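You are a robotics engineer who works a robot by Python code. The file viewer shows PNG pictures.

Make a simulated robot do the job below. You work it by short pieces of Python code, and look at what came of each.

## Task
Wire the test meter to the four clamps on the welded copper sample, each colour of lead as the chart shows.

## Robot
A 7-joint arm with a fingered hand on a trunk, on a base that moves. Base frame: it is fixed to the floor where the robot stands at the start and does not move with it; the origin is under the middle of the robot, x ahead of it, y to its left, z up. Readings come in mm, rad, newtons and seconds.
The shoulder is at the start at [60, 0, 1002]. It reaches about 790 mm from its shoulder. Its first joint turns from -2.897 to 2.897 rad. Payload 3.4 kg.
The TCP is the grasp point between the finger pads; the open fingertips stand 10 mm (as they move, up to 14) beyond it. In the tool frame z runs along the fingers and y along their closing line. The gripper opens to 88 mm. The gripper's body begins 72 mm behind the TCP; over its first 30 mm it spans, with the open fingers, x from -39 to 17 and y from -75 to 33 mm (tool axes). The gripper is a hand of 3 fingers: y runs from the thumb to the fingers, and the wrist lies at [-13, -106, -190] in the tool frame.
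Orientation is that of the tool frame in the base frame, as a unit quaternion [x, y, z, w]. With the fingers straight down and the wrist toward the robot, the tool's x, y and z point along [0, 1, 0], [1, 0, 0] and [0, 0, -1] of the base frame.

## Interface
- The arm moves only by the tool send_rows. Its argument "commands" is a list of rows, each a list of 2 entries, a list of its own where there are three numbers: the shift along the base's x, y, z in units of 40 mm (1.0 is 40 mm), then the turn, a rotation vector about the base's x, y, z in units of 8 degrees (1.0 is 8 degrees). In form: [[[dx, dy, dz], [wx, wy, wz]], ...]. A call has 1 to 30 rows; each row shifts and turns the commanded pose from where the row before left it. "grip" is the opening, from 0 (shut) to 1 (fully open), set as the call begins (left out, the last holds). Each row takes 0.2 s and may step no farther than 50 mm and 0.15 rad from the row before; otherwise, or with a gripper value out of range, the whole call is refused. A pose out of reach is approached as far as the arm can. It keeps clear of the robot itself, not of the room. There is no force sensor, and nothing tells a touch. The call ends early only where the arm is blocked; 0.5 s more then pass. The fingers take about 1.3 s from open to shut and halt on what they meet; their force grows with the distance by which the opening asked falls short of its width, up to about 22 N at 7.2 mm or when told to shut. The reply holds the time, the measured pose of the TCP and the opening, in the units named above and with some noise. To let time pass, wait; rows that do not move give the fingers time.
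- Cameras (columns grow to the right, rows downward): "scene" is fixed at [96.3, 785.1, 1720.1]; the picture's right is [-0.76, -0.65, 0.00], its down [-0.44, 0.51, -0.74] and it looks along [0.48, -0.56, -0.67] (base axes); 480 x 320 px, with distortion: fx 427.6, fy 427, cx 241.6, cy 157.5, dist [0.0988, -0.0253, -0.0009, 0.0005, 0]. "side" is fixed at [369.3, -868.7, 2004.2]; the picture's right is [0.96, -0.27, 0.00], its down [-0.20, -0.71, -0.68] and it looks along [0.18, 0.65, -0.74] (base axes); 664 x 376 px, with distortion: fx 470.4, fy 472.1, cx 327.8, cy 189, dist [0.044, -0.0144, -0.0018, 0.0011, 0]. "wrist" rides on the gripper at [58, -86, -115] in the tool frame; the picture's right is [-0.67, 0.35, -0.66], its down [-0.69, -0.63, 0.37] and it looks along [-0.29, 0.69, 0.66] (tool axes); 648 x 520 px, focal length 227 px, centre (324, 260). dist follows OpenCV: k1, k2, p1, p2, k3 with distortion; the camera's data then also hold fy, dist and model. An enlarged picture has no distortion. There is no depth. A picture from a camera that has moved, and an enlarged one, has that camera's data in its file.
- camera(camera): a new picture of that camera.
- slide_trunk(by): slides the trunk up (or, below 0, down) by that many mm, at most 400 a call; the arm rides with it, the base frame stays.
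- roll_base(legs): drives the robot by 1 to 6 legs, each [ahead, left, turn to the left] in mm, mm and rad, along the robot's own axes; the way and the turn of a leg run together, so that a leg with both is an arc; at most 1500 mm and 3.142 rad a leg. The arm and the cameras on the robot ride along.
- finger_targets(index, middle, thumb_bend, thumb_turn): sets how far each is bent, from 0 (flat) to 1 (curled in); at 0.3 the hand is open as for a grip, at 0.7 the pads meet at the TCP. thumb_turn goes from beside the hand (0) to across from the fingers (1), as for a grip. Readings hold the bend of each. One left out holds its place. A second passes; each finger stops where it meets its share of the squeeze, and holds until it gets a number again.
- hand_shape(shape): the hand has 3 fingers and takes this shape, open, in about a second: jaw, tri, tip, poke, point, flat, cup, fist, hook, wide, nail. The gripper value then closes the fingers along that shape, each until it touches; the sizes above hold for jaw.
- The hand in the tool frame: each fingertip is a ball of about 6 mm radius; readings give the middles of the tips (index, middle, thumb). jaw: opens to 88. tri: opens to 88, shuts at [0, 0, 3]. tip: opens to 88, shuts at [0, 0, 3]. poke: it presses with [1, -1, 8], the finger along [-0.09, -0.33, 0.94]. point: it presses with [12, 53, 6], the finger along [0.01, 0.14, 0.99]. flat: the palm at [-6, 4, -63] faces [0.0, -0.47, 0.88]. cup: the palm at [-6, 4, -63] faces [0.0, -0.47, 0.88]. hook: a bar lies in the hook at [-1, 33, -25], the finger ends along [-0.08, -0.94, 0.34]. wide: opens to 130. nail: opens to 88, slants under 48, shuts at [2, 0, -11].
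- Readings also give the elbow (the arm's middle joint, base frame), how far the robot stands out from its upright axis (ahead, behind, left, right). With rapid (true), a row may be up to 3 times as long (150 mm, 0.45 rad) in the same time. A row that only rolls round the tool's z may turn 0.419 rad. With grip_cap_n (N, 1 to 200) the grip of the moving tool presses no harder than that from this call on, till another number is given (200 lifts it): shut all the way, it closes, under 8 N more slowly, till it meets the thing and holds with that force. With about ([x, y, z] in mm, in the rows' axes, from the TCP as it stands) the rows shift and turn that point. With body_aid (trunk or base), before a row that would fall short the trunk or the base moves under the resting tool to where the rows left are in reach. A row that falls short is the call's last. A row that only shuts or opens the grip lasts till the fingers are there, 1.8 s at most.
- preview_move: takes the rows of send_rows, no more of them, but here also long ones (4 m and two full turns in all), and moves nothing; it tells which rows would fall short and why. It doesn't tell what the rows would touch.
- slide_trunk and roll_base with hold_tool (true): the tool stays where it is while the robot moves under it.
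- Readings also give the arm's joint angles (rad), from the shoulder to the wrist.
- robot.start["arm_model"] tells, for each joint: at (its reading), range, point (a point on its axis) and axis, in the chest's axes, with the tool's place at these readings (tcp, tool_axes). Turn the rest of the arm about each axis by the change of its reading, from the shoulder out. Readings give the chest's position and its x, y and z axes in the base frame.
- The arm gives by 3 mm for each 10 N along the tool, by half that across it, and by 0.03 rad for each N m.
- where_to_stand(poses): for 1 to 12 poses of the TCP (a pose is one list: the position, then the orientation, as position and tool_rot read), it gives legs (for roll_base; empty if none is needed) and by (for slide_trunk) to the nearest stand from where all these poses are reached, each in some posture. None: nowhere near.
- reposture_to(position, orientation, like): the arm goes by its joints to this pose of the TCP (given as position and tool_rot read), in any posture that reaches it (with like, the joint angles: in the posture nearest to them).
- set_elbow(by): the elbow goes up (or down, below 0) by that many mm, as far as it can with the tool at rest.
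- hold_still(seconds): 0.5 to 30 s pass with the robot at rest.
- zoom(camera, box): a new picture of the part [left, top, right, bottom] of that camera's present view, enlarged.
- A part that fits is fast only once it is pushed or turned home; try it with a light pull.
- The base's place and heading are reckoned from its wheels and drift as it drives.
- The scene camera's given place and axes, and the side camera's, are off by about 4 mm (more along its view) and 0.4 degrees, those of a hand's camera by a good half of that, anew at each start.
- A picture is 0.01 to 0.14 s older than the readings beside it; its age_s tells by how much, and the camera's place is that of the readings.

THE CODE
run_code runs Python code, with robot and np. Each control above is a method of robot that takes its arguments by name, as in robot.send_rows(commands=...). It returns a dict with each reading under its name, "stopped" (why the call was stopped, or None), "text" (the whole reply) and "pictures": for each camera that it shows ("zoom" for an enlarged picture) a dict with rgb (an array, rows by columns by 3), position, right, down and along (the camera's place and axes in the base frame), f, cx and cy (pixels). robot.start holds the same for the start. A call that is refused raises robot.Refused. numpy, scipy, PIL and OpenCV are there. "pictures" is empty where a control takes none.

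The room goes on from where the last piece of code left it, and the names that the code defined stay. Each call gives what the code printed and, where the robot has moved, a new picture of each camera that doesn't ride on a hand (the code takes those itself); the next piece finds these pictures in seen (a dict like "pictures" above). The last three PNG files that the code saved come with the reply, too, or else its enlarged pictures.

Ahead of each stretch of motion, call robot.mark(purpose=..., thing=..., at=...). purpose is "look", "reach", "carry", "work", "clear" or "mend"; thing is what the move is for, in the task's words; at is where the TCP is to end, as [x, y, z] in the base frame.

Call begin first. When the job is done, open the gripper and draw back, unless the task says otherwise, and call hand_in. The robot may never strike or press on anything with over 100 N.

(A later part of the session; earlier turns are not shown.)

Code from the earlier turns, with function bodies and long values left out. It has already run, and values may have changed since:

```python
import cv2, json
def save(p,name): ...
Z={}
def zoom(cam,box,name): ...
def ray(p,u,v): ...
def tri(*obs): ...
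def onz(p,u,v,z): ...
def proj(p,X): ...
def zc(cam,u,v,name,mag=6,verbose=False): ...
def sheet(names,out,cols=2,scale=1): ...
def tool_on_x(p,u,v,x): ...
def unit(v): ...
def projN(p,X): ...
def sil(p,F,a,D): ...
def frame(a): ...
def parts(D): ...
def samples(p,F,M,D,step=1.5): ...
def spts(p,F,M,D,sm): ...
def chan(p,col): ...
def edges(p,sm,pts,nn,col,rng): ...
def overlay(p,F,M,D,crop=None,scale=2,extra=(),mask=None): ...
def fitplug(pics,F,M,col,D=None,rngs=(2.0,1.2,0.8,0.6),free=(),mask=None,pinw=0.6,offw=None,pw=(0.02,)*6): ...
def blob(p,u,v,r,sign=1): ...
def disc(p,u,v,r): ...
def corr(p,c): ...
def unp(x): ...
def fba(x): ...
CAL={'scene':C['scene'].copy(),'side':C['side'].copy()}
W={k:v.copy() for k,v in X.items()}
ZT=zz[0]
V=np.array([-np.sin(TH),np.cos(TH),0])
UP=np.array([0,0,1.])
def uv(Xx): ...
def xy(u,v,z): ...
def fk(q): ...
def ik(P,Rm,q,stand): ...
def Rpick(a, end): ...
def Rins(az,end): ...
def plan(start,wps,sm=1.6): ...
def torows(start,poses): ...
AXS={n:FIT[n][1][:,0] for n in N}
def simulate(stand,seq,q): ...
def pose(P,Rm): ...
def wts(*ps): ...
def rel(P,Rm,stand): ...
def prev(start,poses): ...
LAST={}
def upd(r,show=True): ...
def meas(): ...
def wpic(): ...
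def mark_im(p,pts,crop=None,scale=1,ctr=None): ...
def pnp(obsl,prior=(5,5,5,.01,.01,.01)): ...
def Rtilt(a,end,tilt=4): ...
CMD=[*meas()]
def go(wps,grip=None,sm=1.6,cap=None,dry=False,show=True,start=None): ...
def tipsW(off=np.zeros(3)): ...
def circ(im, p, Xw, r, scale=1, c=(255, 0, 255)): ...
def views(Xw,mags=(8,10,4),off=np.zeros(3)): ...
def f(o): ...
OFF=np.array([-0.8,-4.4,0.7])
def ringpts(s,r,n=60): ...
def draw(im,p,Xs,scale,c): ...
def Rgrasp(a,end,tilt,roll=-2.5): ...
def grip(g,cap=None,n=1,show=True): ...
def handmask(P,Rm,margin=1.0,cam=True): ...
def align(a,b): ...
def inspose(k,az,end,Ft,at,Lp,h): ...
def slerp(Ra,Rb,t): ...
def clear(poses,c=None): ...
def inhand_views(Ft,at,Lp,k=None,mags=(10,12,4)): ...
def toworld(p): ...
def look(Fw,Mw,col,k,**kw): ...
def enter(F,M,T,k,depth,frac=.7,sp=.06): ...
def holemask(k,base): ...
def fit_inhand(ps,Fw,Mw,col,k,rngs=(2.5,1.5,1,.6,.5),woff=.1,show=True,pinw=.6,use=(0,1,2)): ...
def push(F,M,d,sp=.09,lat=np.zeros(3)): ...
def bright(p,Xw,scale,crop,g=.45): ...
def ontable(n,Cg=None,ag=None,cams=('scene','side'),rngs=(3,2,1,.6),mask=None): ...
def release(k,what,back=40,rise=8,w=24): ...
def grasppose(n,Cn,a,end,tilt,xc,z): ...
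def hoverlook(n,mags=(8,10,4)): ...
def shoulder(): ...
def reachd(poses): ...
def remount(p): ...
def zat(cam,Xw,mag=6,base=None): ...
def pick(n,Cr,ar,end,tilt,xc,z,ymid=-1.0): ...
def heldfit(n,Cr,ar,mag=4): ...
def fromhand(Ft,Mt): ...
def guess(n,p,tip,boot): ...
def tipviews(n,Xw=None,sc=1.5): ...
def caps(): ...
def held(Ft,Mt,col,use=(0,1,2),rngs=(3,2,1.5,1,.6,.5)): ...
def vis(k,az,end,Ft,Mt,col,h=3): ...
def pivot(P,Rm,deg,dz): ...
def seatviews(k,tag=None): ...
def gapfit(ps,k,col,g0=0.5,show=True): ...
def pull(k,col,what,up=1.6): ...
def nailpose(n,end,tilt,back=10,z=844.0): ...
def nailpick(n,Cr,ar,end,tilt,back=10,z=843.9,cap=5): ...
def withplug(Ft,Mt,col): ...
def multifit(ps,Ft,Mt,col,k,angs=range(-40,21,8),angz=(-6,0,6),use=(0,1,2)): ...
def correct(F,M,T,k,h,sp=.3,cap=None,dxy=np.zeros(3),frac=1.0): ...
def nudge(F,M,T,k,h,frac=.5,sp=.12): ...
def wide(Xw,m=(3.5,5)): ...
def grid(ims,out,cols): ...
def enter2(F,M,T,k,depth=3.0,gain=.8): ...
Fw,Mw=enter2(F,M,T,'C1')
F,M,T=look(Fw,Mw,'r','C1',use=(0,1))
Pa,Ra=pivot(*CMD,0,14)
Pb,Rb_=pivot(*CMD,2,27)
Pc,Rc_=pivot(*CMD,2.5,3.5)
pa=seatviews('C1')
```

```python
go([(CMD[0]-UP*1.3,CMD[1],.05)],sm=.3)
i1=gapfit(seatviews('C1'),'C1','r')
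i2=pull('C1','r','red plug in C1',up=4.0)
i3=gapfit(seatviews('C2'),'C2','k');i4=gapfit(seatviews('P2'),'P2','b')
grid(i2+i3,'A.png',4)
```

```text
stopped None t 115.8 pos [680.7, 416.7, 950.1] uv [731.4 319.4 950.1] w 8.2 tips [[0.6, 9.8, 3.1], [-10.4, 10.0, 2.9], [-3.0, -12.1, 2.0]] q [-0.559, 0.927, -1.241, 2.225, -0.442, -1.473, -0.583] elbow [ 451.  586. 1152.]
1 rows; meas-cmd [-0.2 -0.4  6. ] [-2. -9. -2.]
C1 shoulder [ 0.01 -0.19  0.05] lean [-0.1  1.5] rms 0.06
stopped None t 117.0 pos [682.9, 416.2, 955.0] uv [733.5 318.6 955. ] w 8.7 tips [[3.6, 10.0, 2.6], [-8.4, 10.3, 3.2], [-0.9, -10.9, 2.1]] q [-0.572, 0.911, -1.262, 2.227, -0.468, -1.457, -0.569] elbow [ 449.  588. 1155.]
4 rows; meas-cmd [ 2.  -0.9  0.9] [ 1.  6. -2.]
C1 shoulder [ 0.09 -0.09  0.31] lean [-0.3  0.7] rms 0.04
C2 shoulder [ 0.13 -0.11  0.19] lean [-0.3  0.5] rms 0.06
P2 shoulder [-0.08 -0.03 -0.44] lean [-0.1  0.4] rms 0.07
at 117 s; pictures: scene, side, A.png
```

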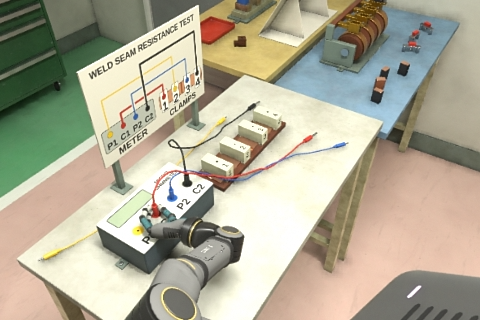

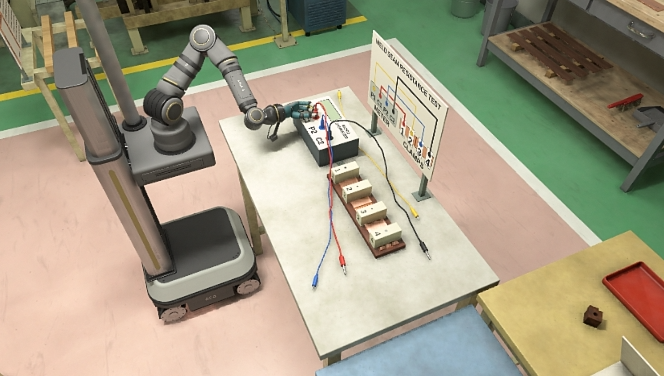

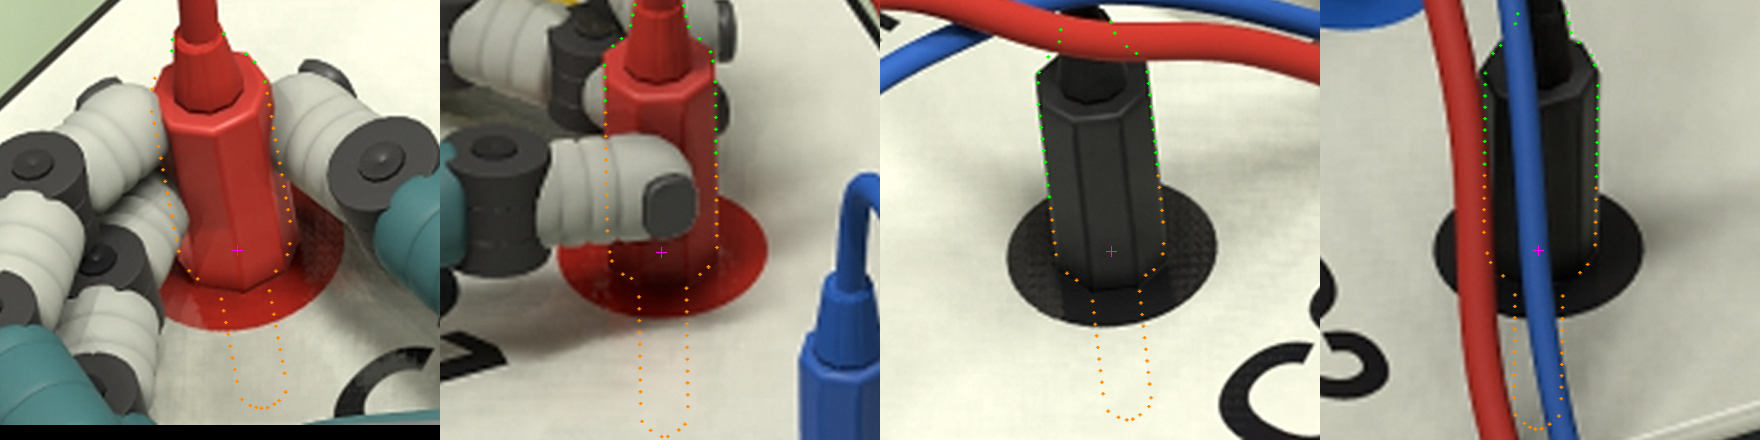

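```python
go([(CMD[0]+UP*2.2,CMD[1],.08)],sm=.3,show=False);print('lag',(meas()[0]-CMD[0]).round(1));gapfit(seatviews('C1'),'C1','r')
Cn,Mn,ims=ontable('yA');W['yA']=Cn;AXS['yA']=unit(Mn[:,0]*[1,1,0])
Pr=release('C1','red plug in C1',back=28,rise=8,w=24)
Rc=CMD[1];Pg,Rg=nailpose('yA','A',6,z=845.3);print(uv(Pg),reachd([(Pg,Rg),(Pg+UP*25,Rg)]))
wps=[(Pr,Rc,.4),(xy(712,385,1010),slerp(Rc,Rg,.15),.9)]
ps_=plan(tuple(CMD),wps);print(reachd(ps_),clear(ps_))
if go(wps):
    robot.mark(purpose='reach',thing="yellow lead's plug for the meter",at=list(map(float,Pg)))
    upd(robot.hand_shape(shape='nail'))
    wps=[(xy(820,470,995),slerp(Rc,Rg,.8),1),(Pg+xy(-15,-3,85),Rg,.9),(Pg+UP*25,Rg,.6)]
    ps_=plan(tuple(CMD),wps);print(reachd(ps_),clear(ps_))
    if go(wps,grip=22/88): Cr,ar=hoverlook('yA')
```

```text
lag [ 0.6 -1.8 -2.5]
C1 shoulder [ 0.15 -0.24  0.26] lean [-0.1  1.6] rms 0.06
yA centre [908.8 495.7 857.3] moved [-0.   0.1 -0.1] axis [0.36  0.933 0.008] e1 [-0.06  0.02  1.  ] rms 0.11
width 23.1
[908.53278526 494.80516136 845.19967184] [544. 546.]
[310. 297. 282. 274. 273. 274.] {'meter': [8, 12, 24, 43, 59, 65]}
stopped None t 120.4 pos [653.9, 477.7, 1011.5] uv [ 713.2  383.5 1011.5] w 23.5 tips [[4.8, 17.0, 3.4], [-10.2, 17.4, 3.5], [-0.2, -18.7, 3.2]] q [-1.237, 0.686, -1.705, 2.396, -0.574, -0.965, -0.265] elbow [ 335.  640. 1205.]
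6 rows; meas-cmd [ 1.4 -1.3  1.5] [ 2.  0. -3.]
stopped None t 121.3 pos [653.9, 477.6, 1011.6] uv [ 713.2  383.4 1011.6] w 84.2 tips [[0.7, 46.9, 3.1], [-7.7, -2.9, -35.9], [0.0, -49.0, 2.4]] q [-1.236, 0.686, -1.703, 2.396, -0.572, -0.967, -0.267] elbow [ 335.  640. 1205.]
[277. 288. 303. 320. 338. 357. 378. 398. 419. 439. 459. 481. 503. 526.
 539. 543. 545. 546.] {'table': 9}
stopped None t 125.5 pos [833.2, 614.2, 871.2] uv [909.6 494.1 871.2] w 22.9 tips [[2.1, 16.9, -11.6], [-7.4, -3.6, -39.0], [0.3, -16.5, -12.1]] q [-0.15, 1.007, -0.312, 0.883, 0.124, 0.618, 0.4] elbow [ 487.  523. 1116.]
18 rows; meas-cmd [ 1.1 -0.5  1. ] [ 3.  2. -1.]
yA wrist sees shift [ 2.4 -0.2  0.2] axis [ 0.365  0.931 -0.009] rms 0.04
at 125 s; pictures: scene, side, A.png
```

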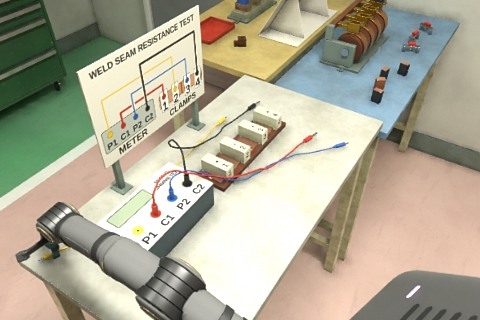

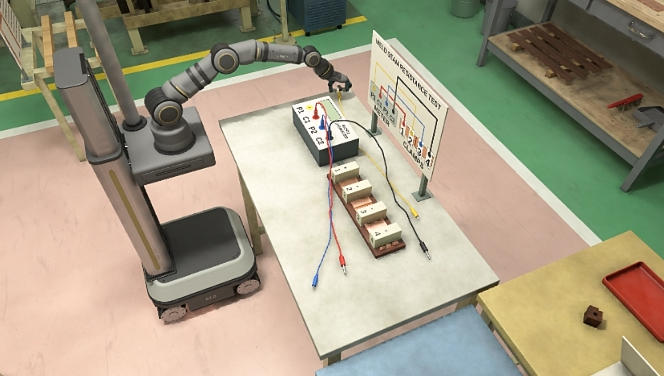

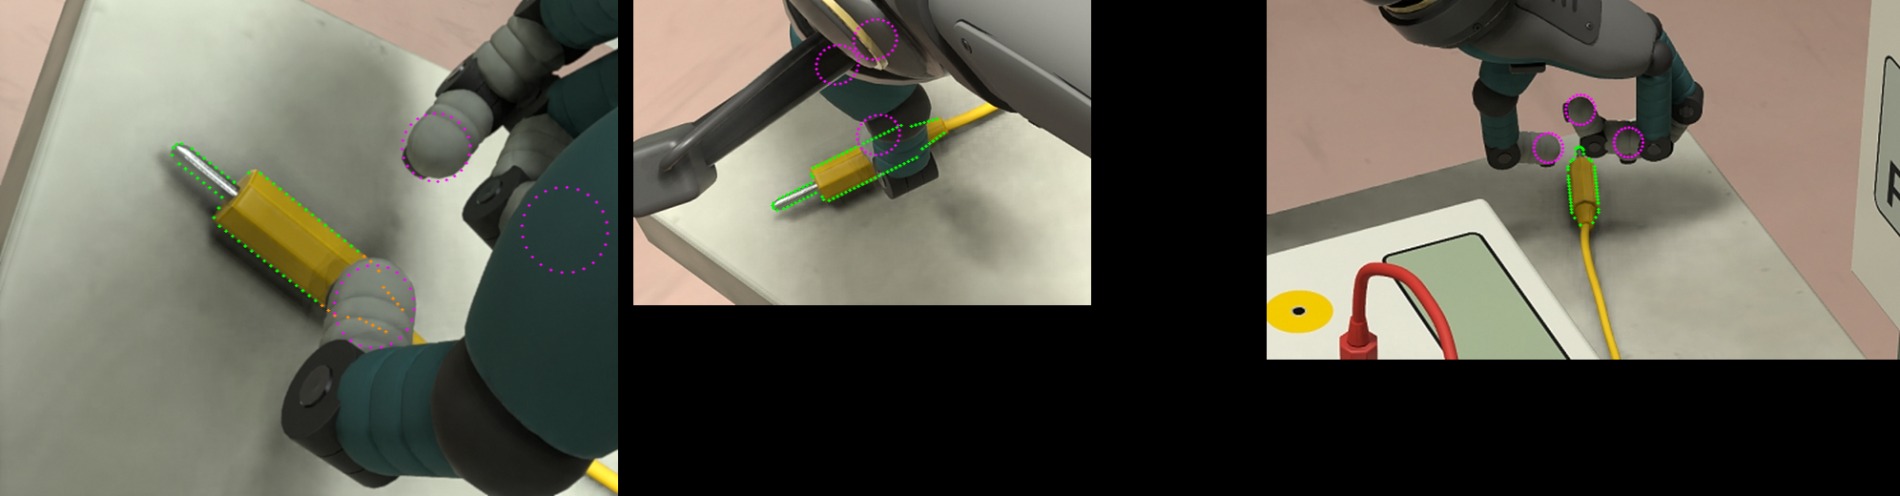

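```python
def naildown(n,Cr,ar,end,tilt,back=10,z=845.0):
    P,Rm=meas();err=P-CMD[0];t=np.array(LAST['fingertips']);c=(t[0]+t[2])/2
    Rg=Rgrasp(ar,end,tilt,-1.0);Pg=Cr-ar*(15-back)-Rg@np.array([c[0],-1,-11.5])-err*.6
    Pg[2]=z+11.5-(Rg@np.array([1.6,0,-11.5]))[2]-err[2]*.4
    go([(Pg+UP*10,Rg,.35),(Pg,Rg,.12)],sm=1);print('tip heights',(tipsW(OFF)[:,2]-ZT).round(1))
def nailshut(Cr,ar,cap=5):
    grip(0.0,cap=cap,n=1);print(LAST['bend'],'tip heights',(tipsW(OFF)[:,2]-ZT).round(1))
    P,Rm=meas();Mw=np.array(frame(ar)).T;Ft=Rm.T@(Cr+ar*15-P);t=np.array(LAST['fingertips']);Ft[1]=(t[0,1]+t[2,1])/2
    return Ft,Rm.T@Mw
Cr=W['yA']-OFF+xy(.7,0,0);ar=AXS['yA']
naildown('yA',Cr,ar,'A',6);ps=tipviews('yA')
```

```text
stopped None t 126.6 pos [834.5, 615.6, 845.3] uv [911.  495.3 845.3] w 22.9 tips [[2.1, 16.9, -11.6], [-7.4, -3.6, -39.0], [0.3, -16.5, -12.1]] q [-0.145, 1.056, -0.304, 0.876, 0.129, 0.583, 0.405] elbow [ 491.  525. 1099.]
4 rows; meas-cmd [1.4 0.3 0.8] [ 4. -1. -3.]
tip heights [ 5.9 31.8  5.6]
at 127 s; pictures: scene, side, A.png
```

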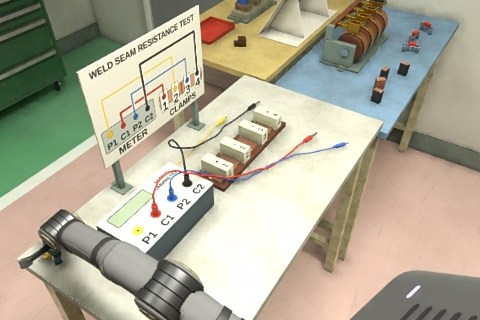

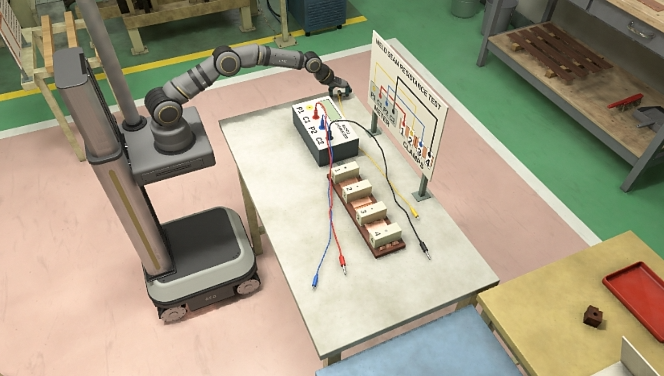

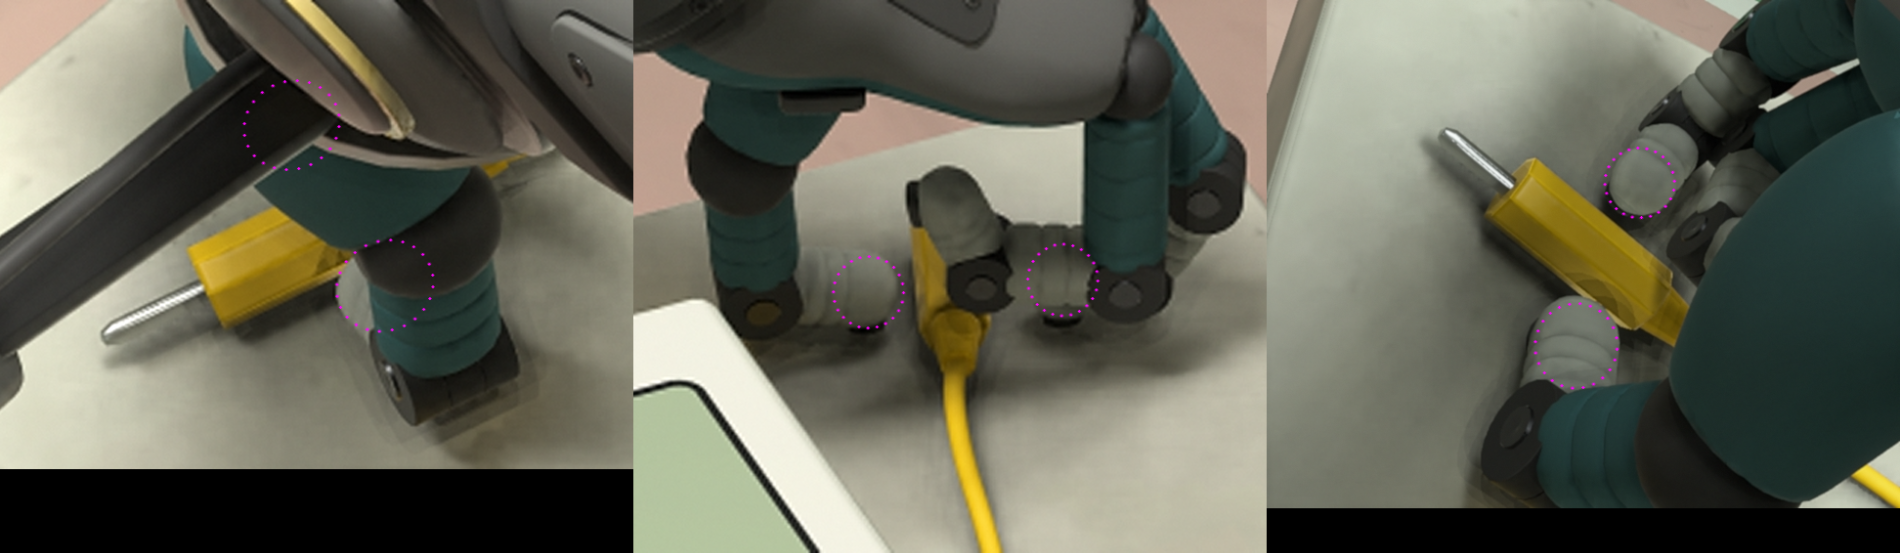

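```python
go([(CMD[0]-UP*1.0,CMD[1],.1)],sm=.3);print('tip heights',(tipsW(OFF)[:,2]-ZT).round(1))
Ft,Mt=nailshut(Cr,ar)
Pi,Ri=inspose('P1',-60,'A',Ft,Mt[:,0],13.5,10)
robot.mark(purpose='carry',thing="yellow lead's plug to socket P1",at=list(map(float,Pi-UP*23.5)))
go([(CMD[0]+UP*24,CMD[1],.18)],sm=.5)
Ft,Mt=held(Ft,Mt,'y',use=(1,2));print(LAST['fingertips'])
```

```text
stopped None t 127.3 pos [835.1, 615.0, 844.9] uv [911.6 494.7 844.9] w 22.9 tips [[2.1, 16.9, -11.6], [-7.4, -3.6, -39.0], [0.3, -16.5, -12.1]] q [-0.143, 1.061, -0.302, 0.871, 0.129, 0.583, 0.405] elbow [ 496.  525. 1100.]
1 rows; meas-cmd [ 2.  -0.3  1.4] [ 4. -1. -3.]
tip heights [ 5.5 31.4  5.2]
stopped None t 128.4 pos [835.6, 614.8, 845.1] uv [912.  494.4 845.1] w 10.2 tips [[2.8, 8.8, -10.3], [-7.4, -3.6, -39.0], [1.7, -13.4, -12.0]] q [-0.143, 1.061, -0.302, 0.869, 0.129, 0.583, 0.405] elbow [ 492.  524. 1100.]
[0.74, 0.93, 0.5, 1.0] tip heights [ 4.4 31.6  5.5]
stopped None t 129.6 pos [833.5, 616.6, 868.7] uv [910.2 496.5 868.7] w 7.5 tips [[2.8, 7.8, -10.7], [-6.9, -2.7, -47.4], [1.7, -13.4, -12.0]] q [-0.145, 1.023, -0.305, 0.86, 0.126, 0.628, 0.401] elbow [ 492.  526. 1110.]
4 rows; meas-cmd [0.4 1.3 1.2] [ 4. -1. -3.]
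in hand [21.1 -1.5 -8.8] [ 0.991 -0.035  0.127] rms 0.07 [[-0.7, 1.3], [0.0, -0.0]]
[[2.8, 7.8, -10.7], [-6.9, -2.7, -47.4], [1.7, -13.4, -12.0]]
at 130 s; pictures: scene, side, A.png
```

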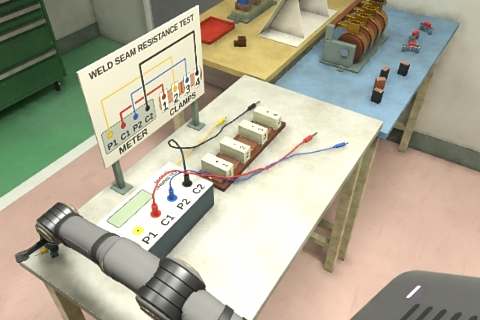

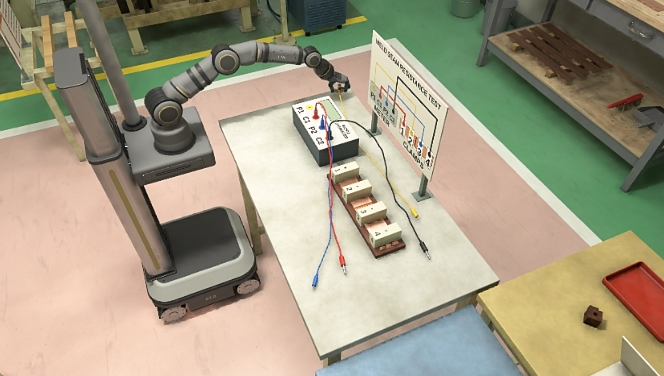

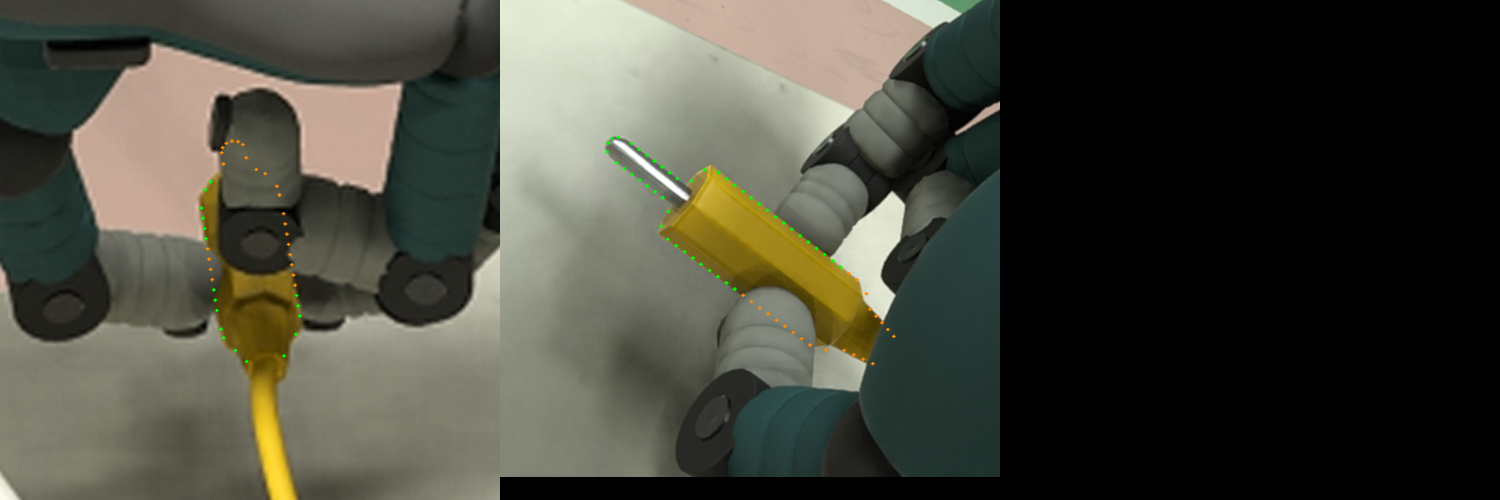

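```python
at=unit(Mt[:,0]+[0,0,-.05]);Mt2=align(Mt[:,0],at)@Mt;Ft2=Ft+[0,0,-1]
for az in(-50,-60,-70): print(az,vis('P1',az,'A',Ft2,Mt2,'y'))
Pi,Ri=inspose('P1',-56,'A',Ft2,at,13.5,10)
Pg,Rg=CMD
wps=[(Pg+xy(-18,-6,70),slerp(Rg,Ri,.05),.7),(xy(815,440,1012),slerp(Rg,Ri,.55),.9),(Pi+xy(5,3,32),Ri,.9),(Pi,Ri,.35)]
ps_=plan(tuple(CMD),wps);print(reachd(ps_),clear(ps_,withplug(Ft,Mt,'y')))
if go(wps,cap=8):
    print(LAST['bend'])
    F,M,T=look(*fromhand(Ft2,Mt2),'y','P1',rngs=(4,3,2,1.5,1,.6,.5))
```

```text
-50 000110 111101 111111
-60 111111 111111 111111
-70 011110 111111 111111
[547. 543. 539. 531. 519. 506. 492. 478. 463. 448. 431. 412. 392. 373.
 354. 336. 319. 307. 302. 299. 299.] {'meter': 10}
stopped None t 134.3 pos [683.1, 467.4, 979.8] uv [740.7 369.3 979.8] w 6.7 tips [[2.8, 7.8, -10.7], [-6.8, -2.2, -49.4], [2.5, -11.7, -12.4]] q [-1.183, 1.667, -1.609, 2.297, -0.106, -0.791, 0.251] elbow [378. 729. 977.]
21 rows; meas-cmd [-0.6  0.5  0.8] [ 3.  2. -1.]
[0.74, 1.0, 0.5, 1.0]
tip-hole uv [-1.12  1.45  9.89] face [-0.62  0.57 23.35] lean deg u,v [-2.1  3.7] rms 0.06 off [ 1.  -0.5] in tool [22.1 -1.7 -9.7] [ 1.    -0.031  0.006]
at 134 s; pictures: scene, side, A.png
```

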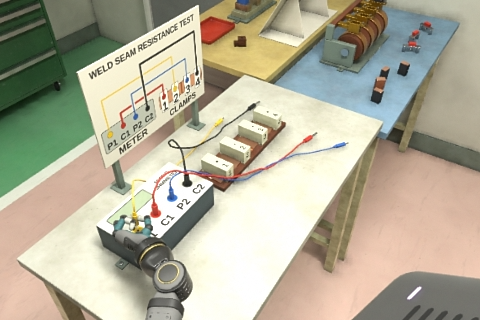

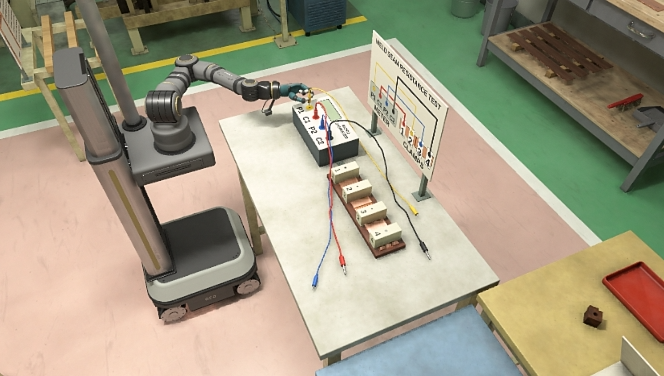

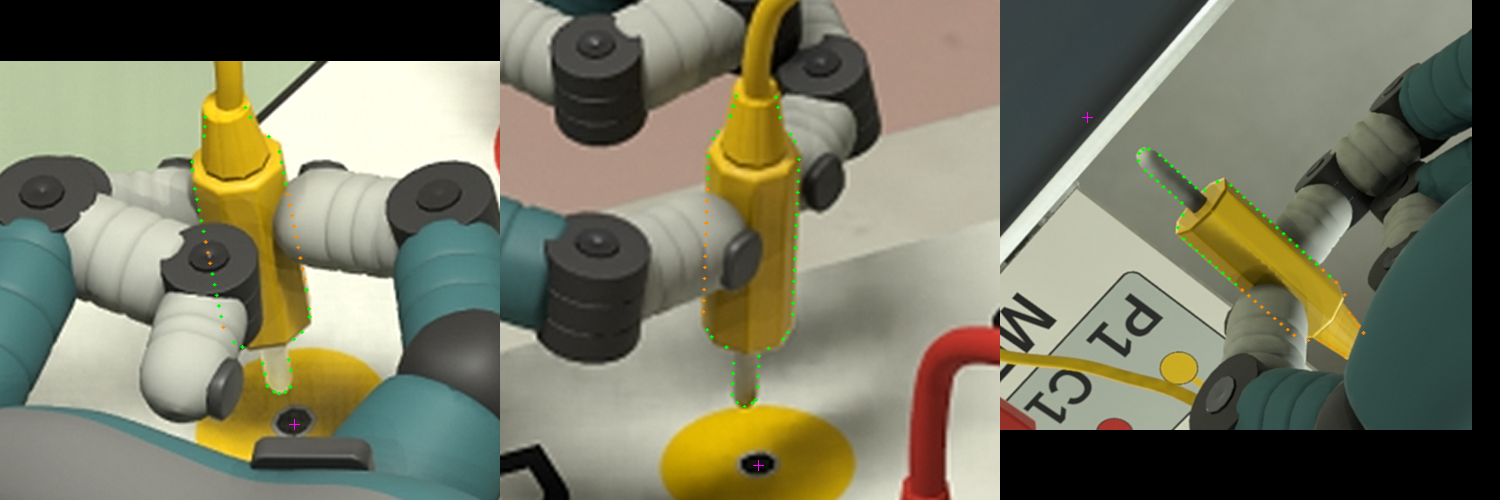

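```python
Fw,Mw=nudge(F,M,T,'P1',2.6,frac=.85,sp=.15)
F,M,T=look(Fw,Mw,'y','P1',use=(0,1))
```

```text
stopped None t 135.7 pos [684.6, 467.2, 974.3] uv [742.2 368.9 974.3] w 6.7 tips [[2.8, 7.8, -10.7], [-6.8, -2.2, -49.4], [2.5, -11.7, -12.4]] q [-1.196, 1.761, -1.571, 2.297, 0.024, -0.766, 0.211] elbow [376. 723. 950.]
5 rows; meas-cmd [ 1.  -0.2  1.9] [ 5. -1. -2.]
tip-hole uv [0.73 0.1  3.08] face [ 0.74 -0.08 16.58] lean deg u,v [-0.1  0.7] rms 0.07 off [-0.  0.] in tool [ 22.7  -1.9 -10.9] [ 1.    -0.028  0.005]
at 136 s; pictures: scene, side, A.png
```

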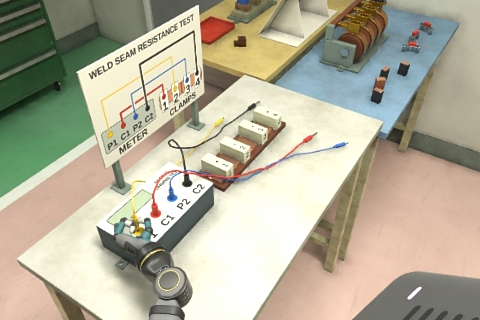

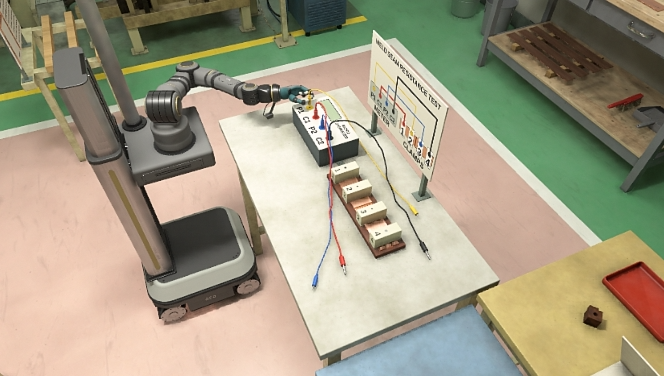

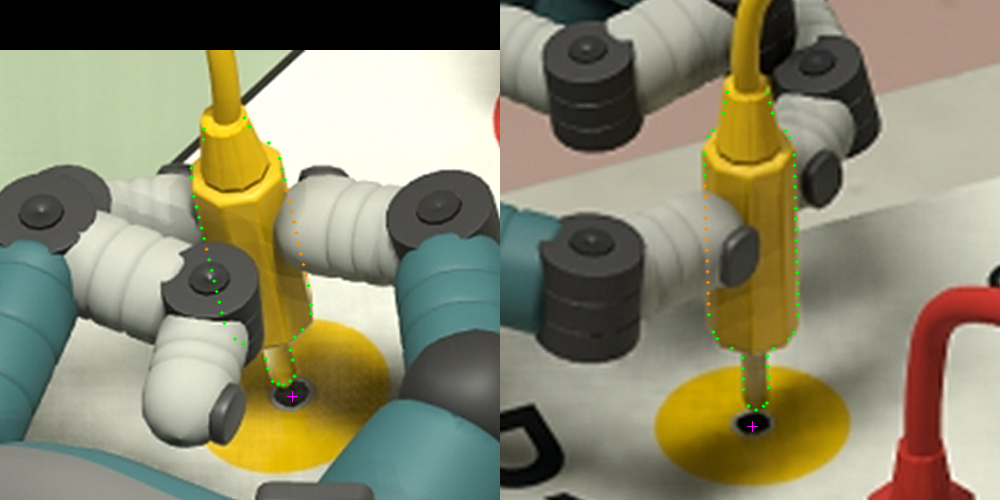

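```python
robot.mark(purpose='work',thing="press yellow plug into P1",at=list(map(float,CMD[0]-UP*16.6)))
Fw,Mw=enter2(F,M,T,'P1',depth=2.5,gain=.9)
F,M,T=look(Fw,Mw,'y','P1',use=(0,1),rngs=(1.5,1,.6,.5))
```

```text
stopped None t 136.9 pos [685.3, 466.2, 968.5] uv [742.8 367.8 968.5] w 6.7 tips [[2.8, 7.8, -10.7], [-6.8, -2.2, -49.4], [2.5, -11.7, -12.4]] q [-1.197, 1.773, -1.557, 2.297, 0.045, -0.763, 0.208] elbow [377. 725. 949.]
meas-cmd [ 2.3 -1.   1.7]
tip-hole uv [ 0.27  0.62 -1.71] face [ 0.41  0.17 11.78] lean deg u,v [-0.6  1.9] rms 0.06 off [-0.  0.] in tool [ 21.7  -1.9 -12.6] [ 1.    -0.024 -0.02 ]
at 137 s; pictures: scene, side, A.png
```

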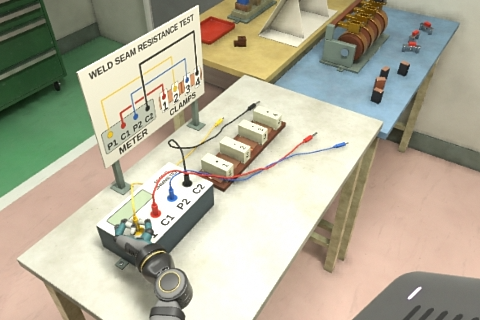

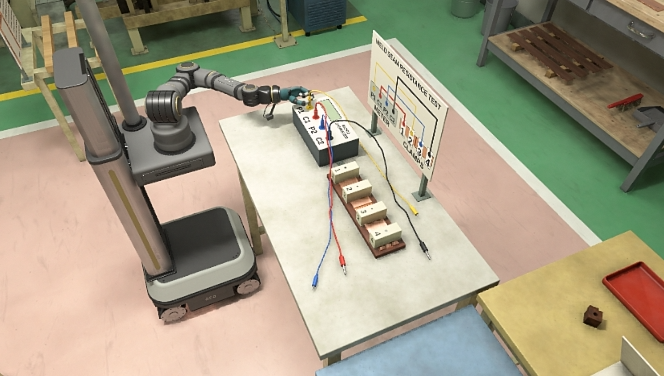

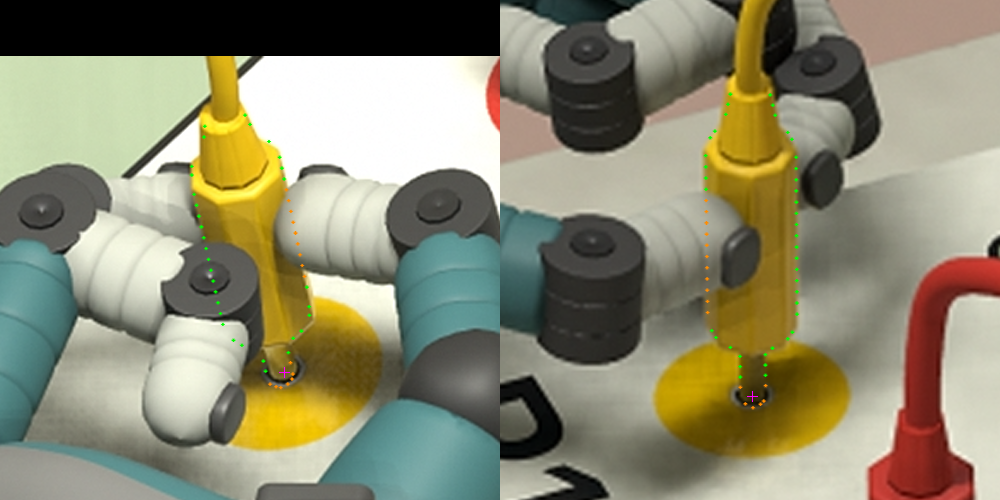

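```python
Pa,Ra=pivot(*CMD,0,5);Pb,Rb_=pivot(*CMD,6,13);Pc,Rc_=pivot(*CMD,6.5,17.0);print(clear([(Pb,Rb_)]))
go([(Pa,Ra,.07),(Pb,Rb_,.2),(Pc,Rc_,.05)],sm=.6,cap=14)
pa=seatviews('P1');grid(gapfit(pa,'P1','y')+[bright(p,W['P1']+UP*12,2,220,.9) for p in pa],'A.png',4)
```

```text
{'meter': [6]}
stopped None t 139.0 pos [683.5, 467.7, 953.5] uv [741.2 369.5 953.5] w 5.6 tips [[5.2, 7.8, -10.0], [-6.8, -2.2, -49.4], [0.7, -10.3, -12.0]] q [-1.185, 1.669, -1.548, 2.292, -0.073, -0.785, 0.255] elbow [382. 726. 972.]
9 rows; meas-cmd [0.4 0.6 5. ] [ 2. -4. -9.]
P1 shoulder [ 0.2   0.02 -0.38] lean [-0.7 -0.4] rms 0.06
at 139 s; pictures: scene, side, A.png
```

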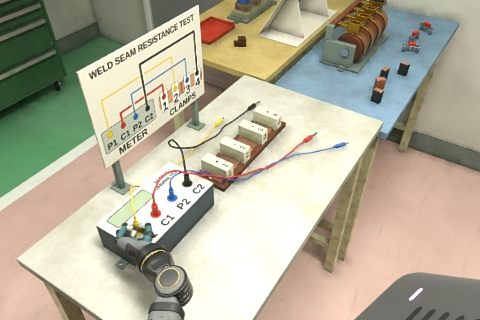

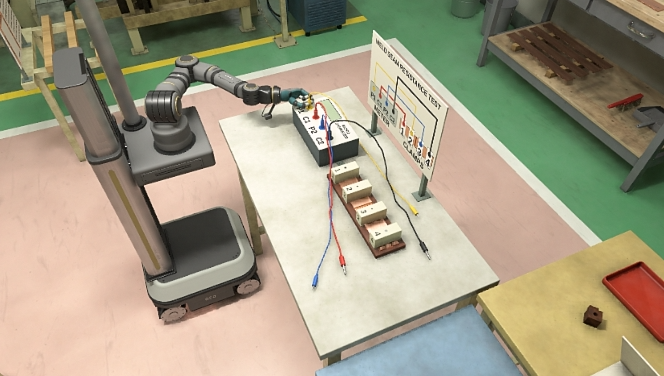

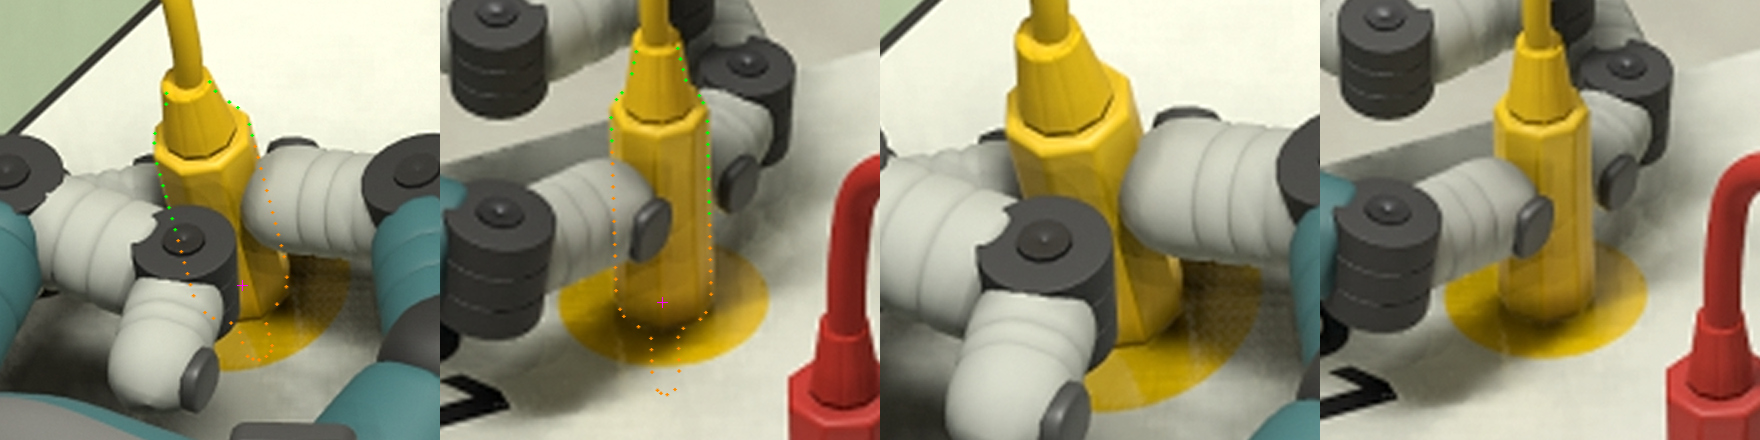

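```python
pull('P1','y','yellow plug in P1',up=1.2)
a=corr(zc('scene',270,140,'t1',2.6),CAL['scene']);b=corr(zc('side',365,215,'t2',2.1),CAL['side'])
grid([cv2.resize(a['rgb'],None,fx=1.9,fy=1.9,interpolation=cv2.INTER_CUBIC),cv2.resize(b['rgb'][:,90:570],None,fx=2,fy=2,interpolation=cv2.INTER_CUBIC)],'A.png',2)
```

```text
stopped None t 139.9 pos [684.5, 466.5, 954.5] uv [742.  368.2 954.5] w 5.2 tips [[2.7, 7.2, -10.1], [-6.8, -2.2, -49.4], [1.9, -11.2, -12.2]] q [-1.183, 1.66, -1.555, 2.292, -0.091, -0.787, 0.255] elbow [378. 725. 975.]
3 rows; meas-cmd [ 1.4 -0.6 -0.2] [-1.  3. -8.]
P1 shoulder [ 0.08 -0.07 -0.47] lean [-0.1  0.4] rms 0.06
at 140 s; pictures: scene, side, A.png
```

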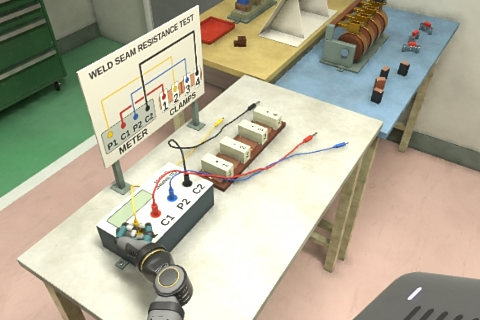

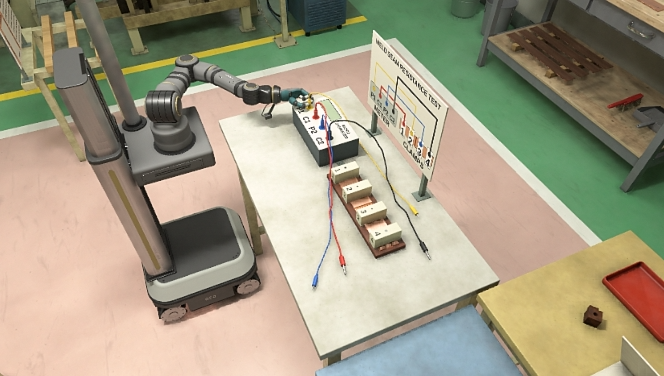

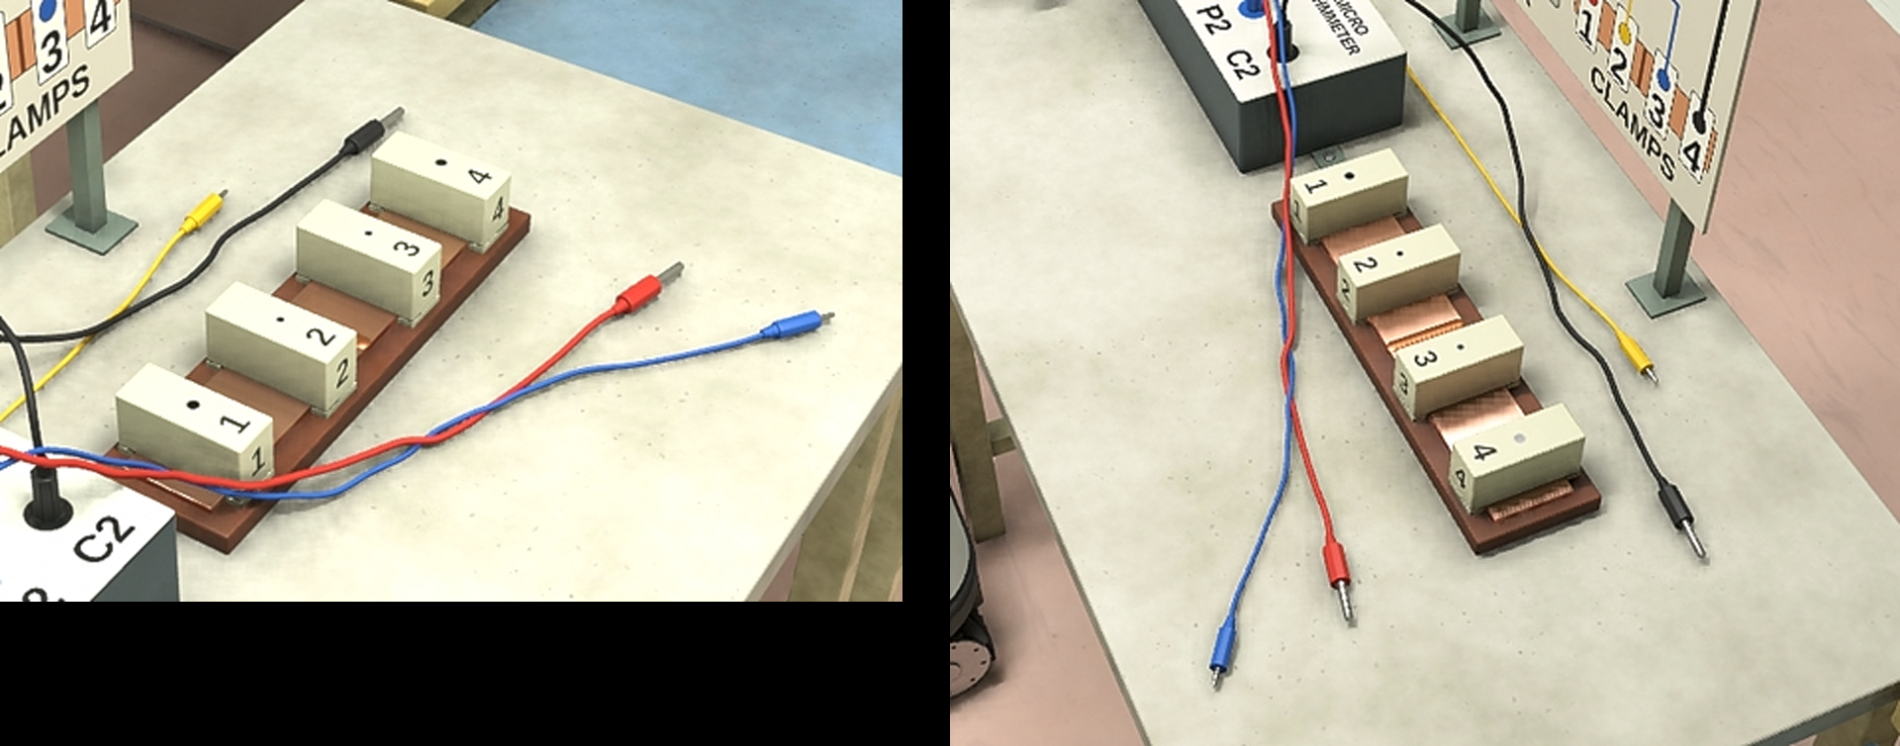

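```python
for n,tp,bt in[('rB',(683,266),(617,307)),('bB',(833,316),(763,334)),('yB',(226,191),(181,232)),('kB',(402,110),(343,151))]:
    Cg,ag=guess(n,a,np.array(tp)/1.9*(1872+0)/1872*1.01,np.array(bt)/1.9*1.01)
    Cn,Mn,ims=ontable(n,Cg,ag,rngs=(5,4,3,2,1,.6));W[n]=Cn;AXS[n]=unit(Mn[:,0]*[1,1,0]);Z['im_'+n]=ims
grid(sum([[cv2.resize(i,None,fx=.6,fy=.6) for i in Z['im_'+n]] for n in('rB','bB','yB','kB')],[]),'A.png',8)
keep=dict(LAST)
def asif(shape):
    LAST['shape']=shape;LAST['fingertips']=[[5.5,10,3],[-9.3,10,3],[0,-11.5,2.2]] if shape=='jaw' else [[2.8,7.8,-10.7],[-6.8,-2.2,-49.4],[2.3,-11.7,-12]]
for shape,k,col,tilts in(('jaw','1','r',(2,)),('jaw','4','k',(2,)),('nail','2','y',(5,12,20)),('nail','3','b',(12,))):
    asif(shape)
    for tl in tilts:
        at=np.array([-np.cos(np.radians(tl)),0,np.sin(np.radians(tl))]);Ft=(np.array([0,-1,3.])+at*21.5) if shape=='jaw' else np.array([2.5,-2,-11.5])+at*20
        Mt=np.array(frame(at)).T;Lp=29 if shape=='jaw' else 13.5
        for az in(0,15,30,45,60,75): print(shape,k,tl,az,vis(k,az,'B',Ft,Mt,col),clear([inspose(k,az,'B',Ft,at,Lp,-Lp-2)]))
LAST.update(keep)
```

```text
rB centre [ 589.5 -227.4  857.8] moved [  2.6 108.3  -0.9] axis [-0.251 -0.967  0.036] e1 [-0.04  0.05  1.  ] rms 0.12
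bB centre [ 492.3 -255.8  857.6] moved [ 18.6 134.1  -0. ] axis [-0.577 -0.817  0.005] e1 [-0.02  0.02  1.  ] rms 0.08
yB centre [ 875.7 -146.   857. ] moved [ 3.9 20.4 -0.5] axis [ 0.011 -1.     0.024] e1 [-0.01  0.02  1.  ] rms 0.09
kB centre [ 830.4 -277.8  858.2] moved [ 4.6  8.9 -0.5] axis [-0.132 -0.991  0.029] e1 [-0.27  0.06  0.96] rms 0.12
jaw 1 2 0 111001 100001 110001 {'1': [2]}
jaw 1 2 15 111001 000000 110001 {'1': [2], '2': 20}
jaw 1 2 30 111101 000010 110001 {'1': [2], '2': [5]}
jaw 1 2 45 111101 001110 110001 {'1': [2], '2': [-2]}
jaw 1 2 60 111101 111111 110001 {'1': [2], '2': [-6]}
jaw 1 2 75 111111 000110 110001 {'1': [2], '2': [-9]}
jaw 4 2 0 111001 000000 110001 {'4': [2]}
jaw 4 2 15 111101 000010 110001 {'4': [3]}
jaw 4 2 30 111101 011110 110001 {'4': [3]}
jaw 4 2 45 111111 111111 110001 {'4': [2]}
jaw 4 2 60 111111 111111 110001 {'4': [2]}
jaw 4 2 75 111111 000110 110001 {'4': [2]}
nail 2 5 0 000000 000100 000000 {'2': [0]}
nail 2 5 15 000000 011110 000000 {'2': [1]}
nail 2 5 30 000001 001110 000000 {'2': [3], '3': 18}
nail 2 5 45 100001 001110 000000 {'2': [5], '3': 11}
nail 2 5 60 111101 011110 000000 {'2': [5], '3': [7]}
nail 2 5 75 111111 111110 000000 {'2': [0], '3': [-7]}
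nail 2 12 0 000000 000100 000000 {'2': [3]}
nail 2 12 15 000001 001110 000000 {'2': [4]}
nail 2 12 30 000001 000110 000000 {'2': [6], '3': 21}
nail 2 12 45 100001 000110 000000 {'2': [8], '3': 14}
nail 2 12 60 111101 001110 000000 {'2': [7], '3': 10}
nail 2 12 75 111111 001110 000000 {'2': [2], '3': [1]}
nail 2 20 0 000001 000100 000000 {'2': [6]}
nail 2 20 15 000001 000110 000000 {'2': [8]}
nail 2 20 30 000001 000110 000000 {'2': 9}
nail 2 20 45 110001 000010 000000 {'2': 11, '3': 20}
nail 2 20 60 111101 000110 000000 {'2': 9, '3': 18}
nail 2 20 75 111111 000110 000000 {'2': [5], '3': 13}
nail 3 12 0 000001 001100 000000 {'3': [3]}
nail 3 12 15 100001 011110 000000 {'3': [4], '4': 22}
nail 3 12 30 100001 001110 000000 {'3': [6], '4': 12}
nail 3 12 45 111001 001110 000000 {'3': [8], '4': [7]}
nail 3 12 60 111111 011110 000000 {'3': [7], '4': [4]}
nail 3 12 75 111111 001110 000000 {'3': [2], '4': [1]}
at 140 s; pictures: A.png
```

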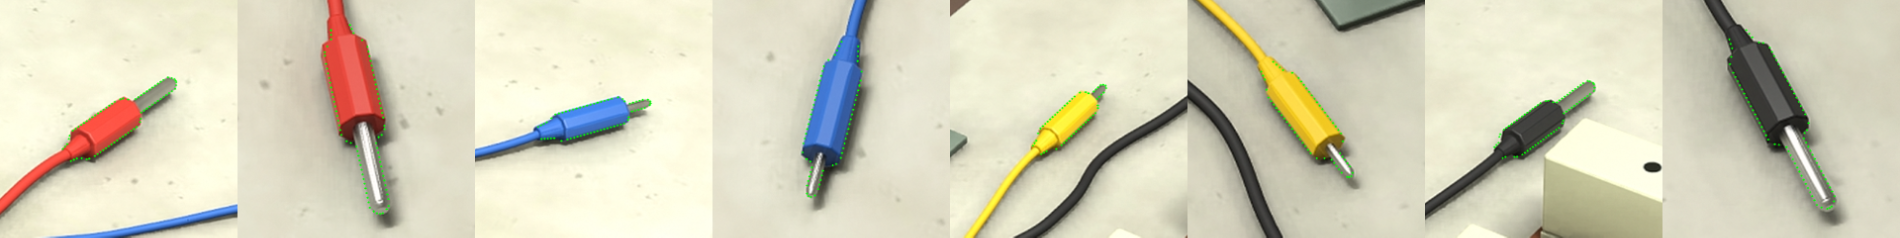

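```python
Pr=release('P1','yellow plug in P1',back=28,rise=8,w=24)
Rc=CMD[1];Rg=Rgrasp(AXS['rB'],'B',1,-2.5);Pg=W['rB']-OFF-Rg@np.array([-6,-1,3]);Pg[2]=860;print(uv(Pg))
DV=485
Pw=Pg+V*DV+UP*120
wps=[(Pr,Rc,.4),(xy(680,385,1010),slerp(Rc,Rg,.3),1),(xy(610,310,1000),slerp(Rc,Rg,.8),1),(Pw,Rg,1)]
ps_=plan(tuple(CMD),wps);print(reachd(ps_),clear(ps_))
robot.mark(purpose='reach',thing="red lead's plug for clamp 1",at=list(map(float,Pg)))
if go(wps):
    upd(robot.hand_shape(shape='jaw'))
```

```text
width 24.1
[ 593.27975788 -217.48269578  860.        ]
[297. 288. 280. 275. 275. 277. 280. 284. 288. 295. 303. 312. 323. 337.
 350. 354.] {'meter': 10}
stopped None t 144.9 pos [550.7, 346.3, 981.1] uv [593.  267.5 981.1] w 24.1 tips [[1.2, 18.1, -9.8], [-6.5, -3.3, -40.8], [0.9, -19.3, -11.9]] q [-1.079, 0.222, -1.927, 2.061, -2.26, -0.707, 2.039] elbow [ 300.  523. 1259.]
16 rows; meas-cmd [-0.3 -0.1  1.1] [ 0.  0. -2.]
stopped None t 145.8 pos [550.7, 346.2, 981.1] uv [593.  267.4 981.1] w 77.7 tips [[4.3, 45.0, 3.0], [-9.4, 42.7, 4.0], [0.1, -48.6, 0.4]] q [-1.08, 0.223, -1.929, 2.063, -2.258, -0.705, 2.039] elbow [ 298.  525. 1257.]
at 146 s; pictures: scene, side
```

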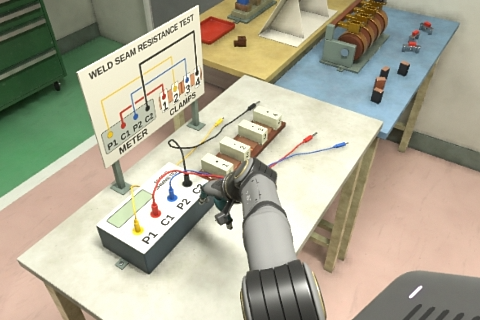

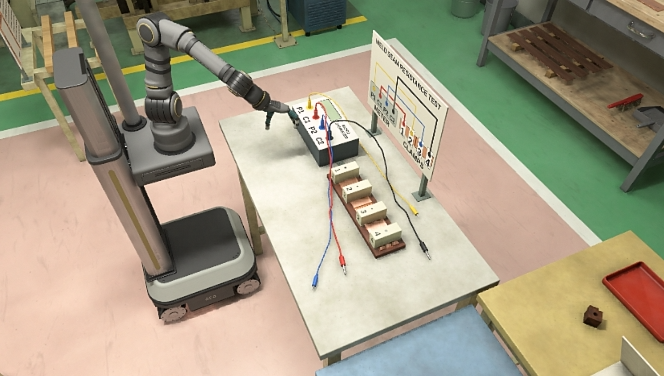

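```python
r=upd(robot.roll_base(legs=[[0,-DV,0]]));print(r['robot x, y, heading'],uv(shoulder()))
CMD[0],CMD[1]=meas()
P_,R_=meas();ps=views(P_+OFF,mags=(8,9,4),off=OFF)
ims=[]
for p in ps[:2]:
    im=cv2.resize(p['rgb'],None,fx=1.5,fy=1.5,interpolation=cv2.INTER_CUBIC)
    for t in tipsW(OFF): circ(im,p,t,6,1.5)
    ims.append(im)
grid(ims,'A.png',2)
```

```text
stopped None t 150.6 pos [619.7, -133.2, 981.8] uv [ 595.6 -216.9  981.8] w 81.3 tips [[5.7, 48.0, 2.6], [-9.1, 49.8, 3.4], [0.1, -49.7, 1.0]] q [-1.08, 0.223, -1.929, 2.063, -2.258, -0.705, 2.039] elbow [ 300.   41. 1257.]
[187.7, 44.2, 0.136] [ 252.21946899   12.50709196 1000.33003   ]
at 151 s; pictures: scene, side, A.png
```

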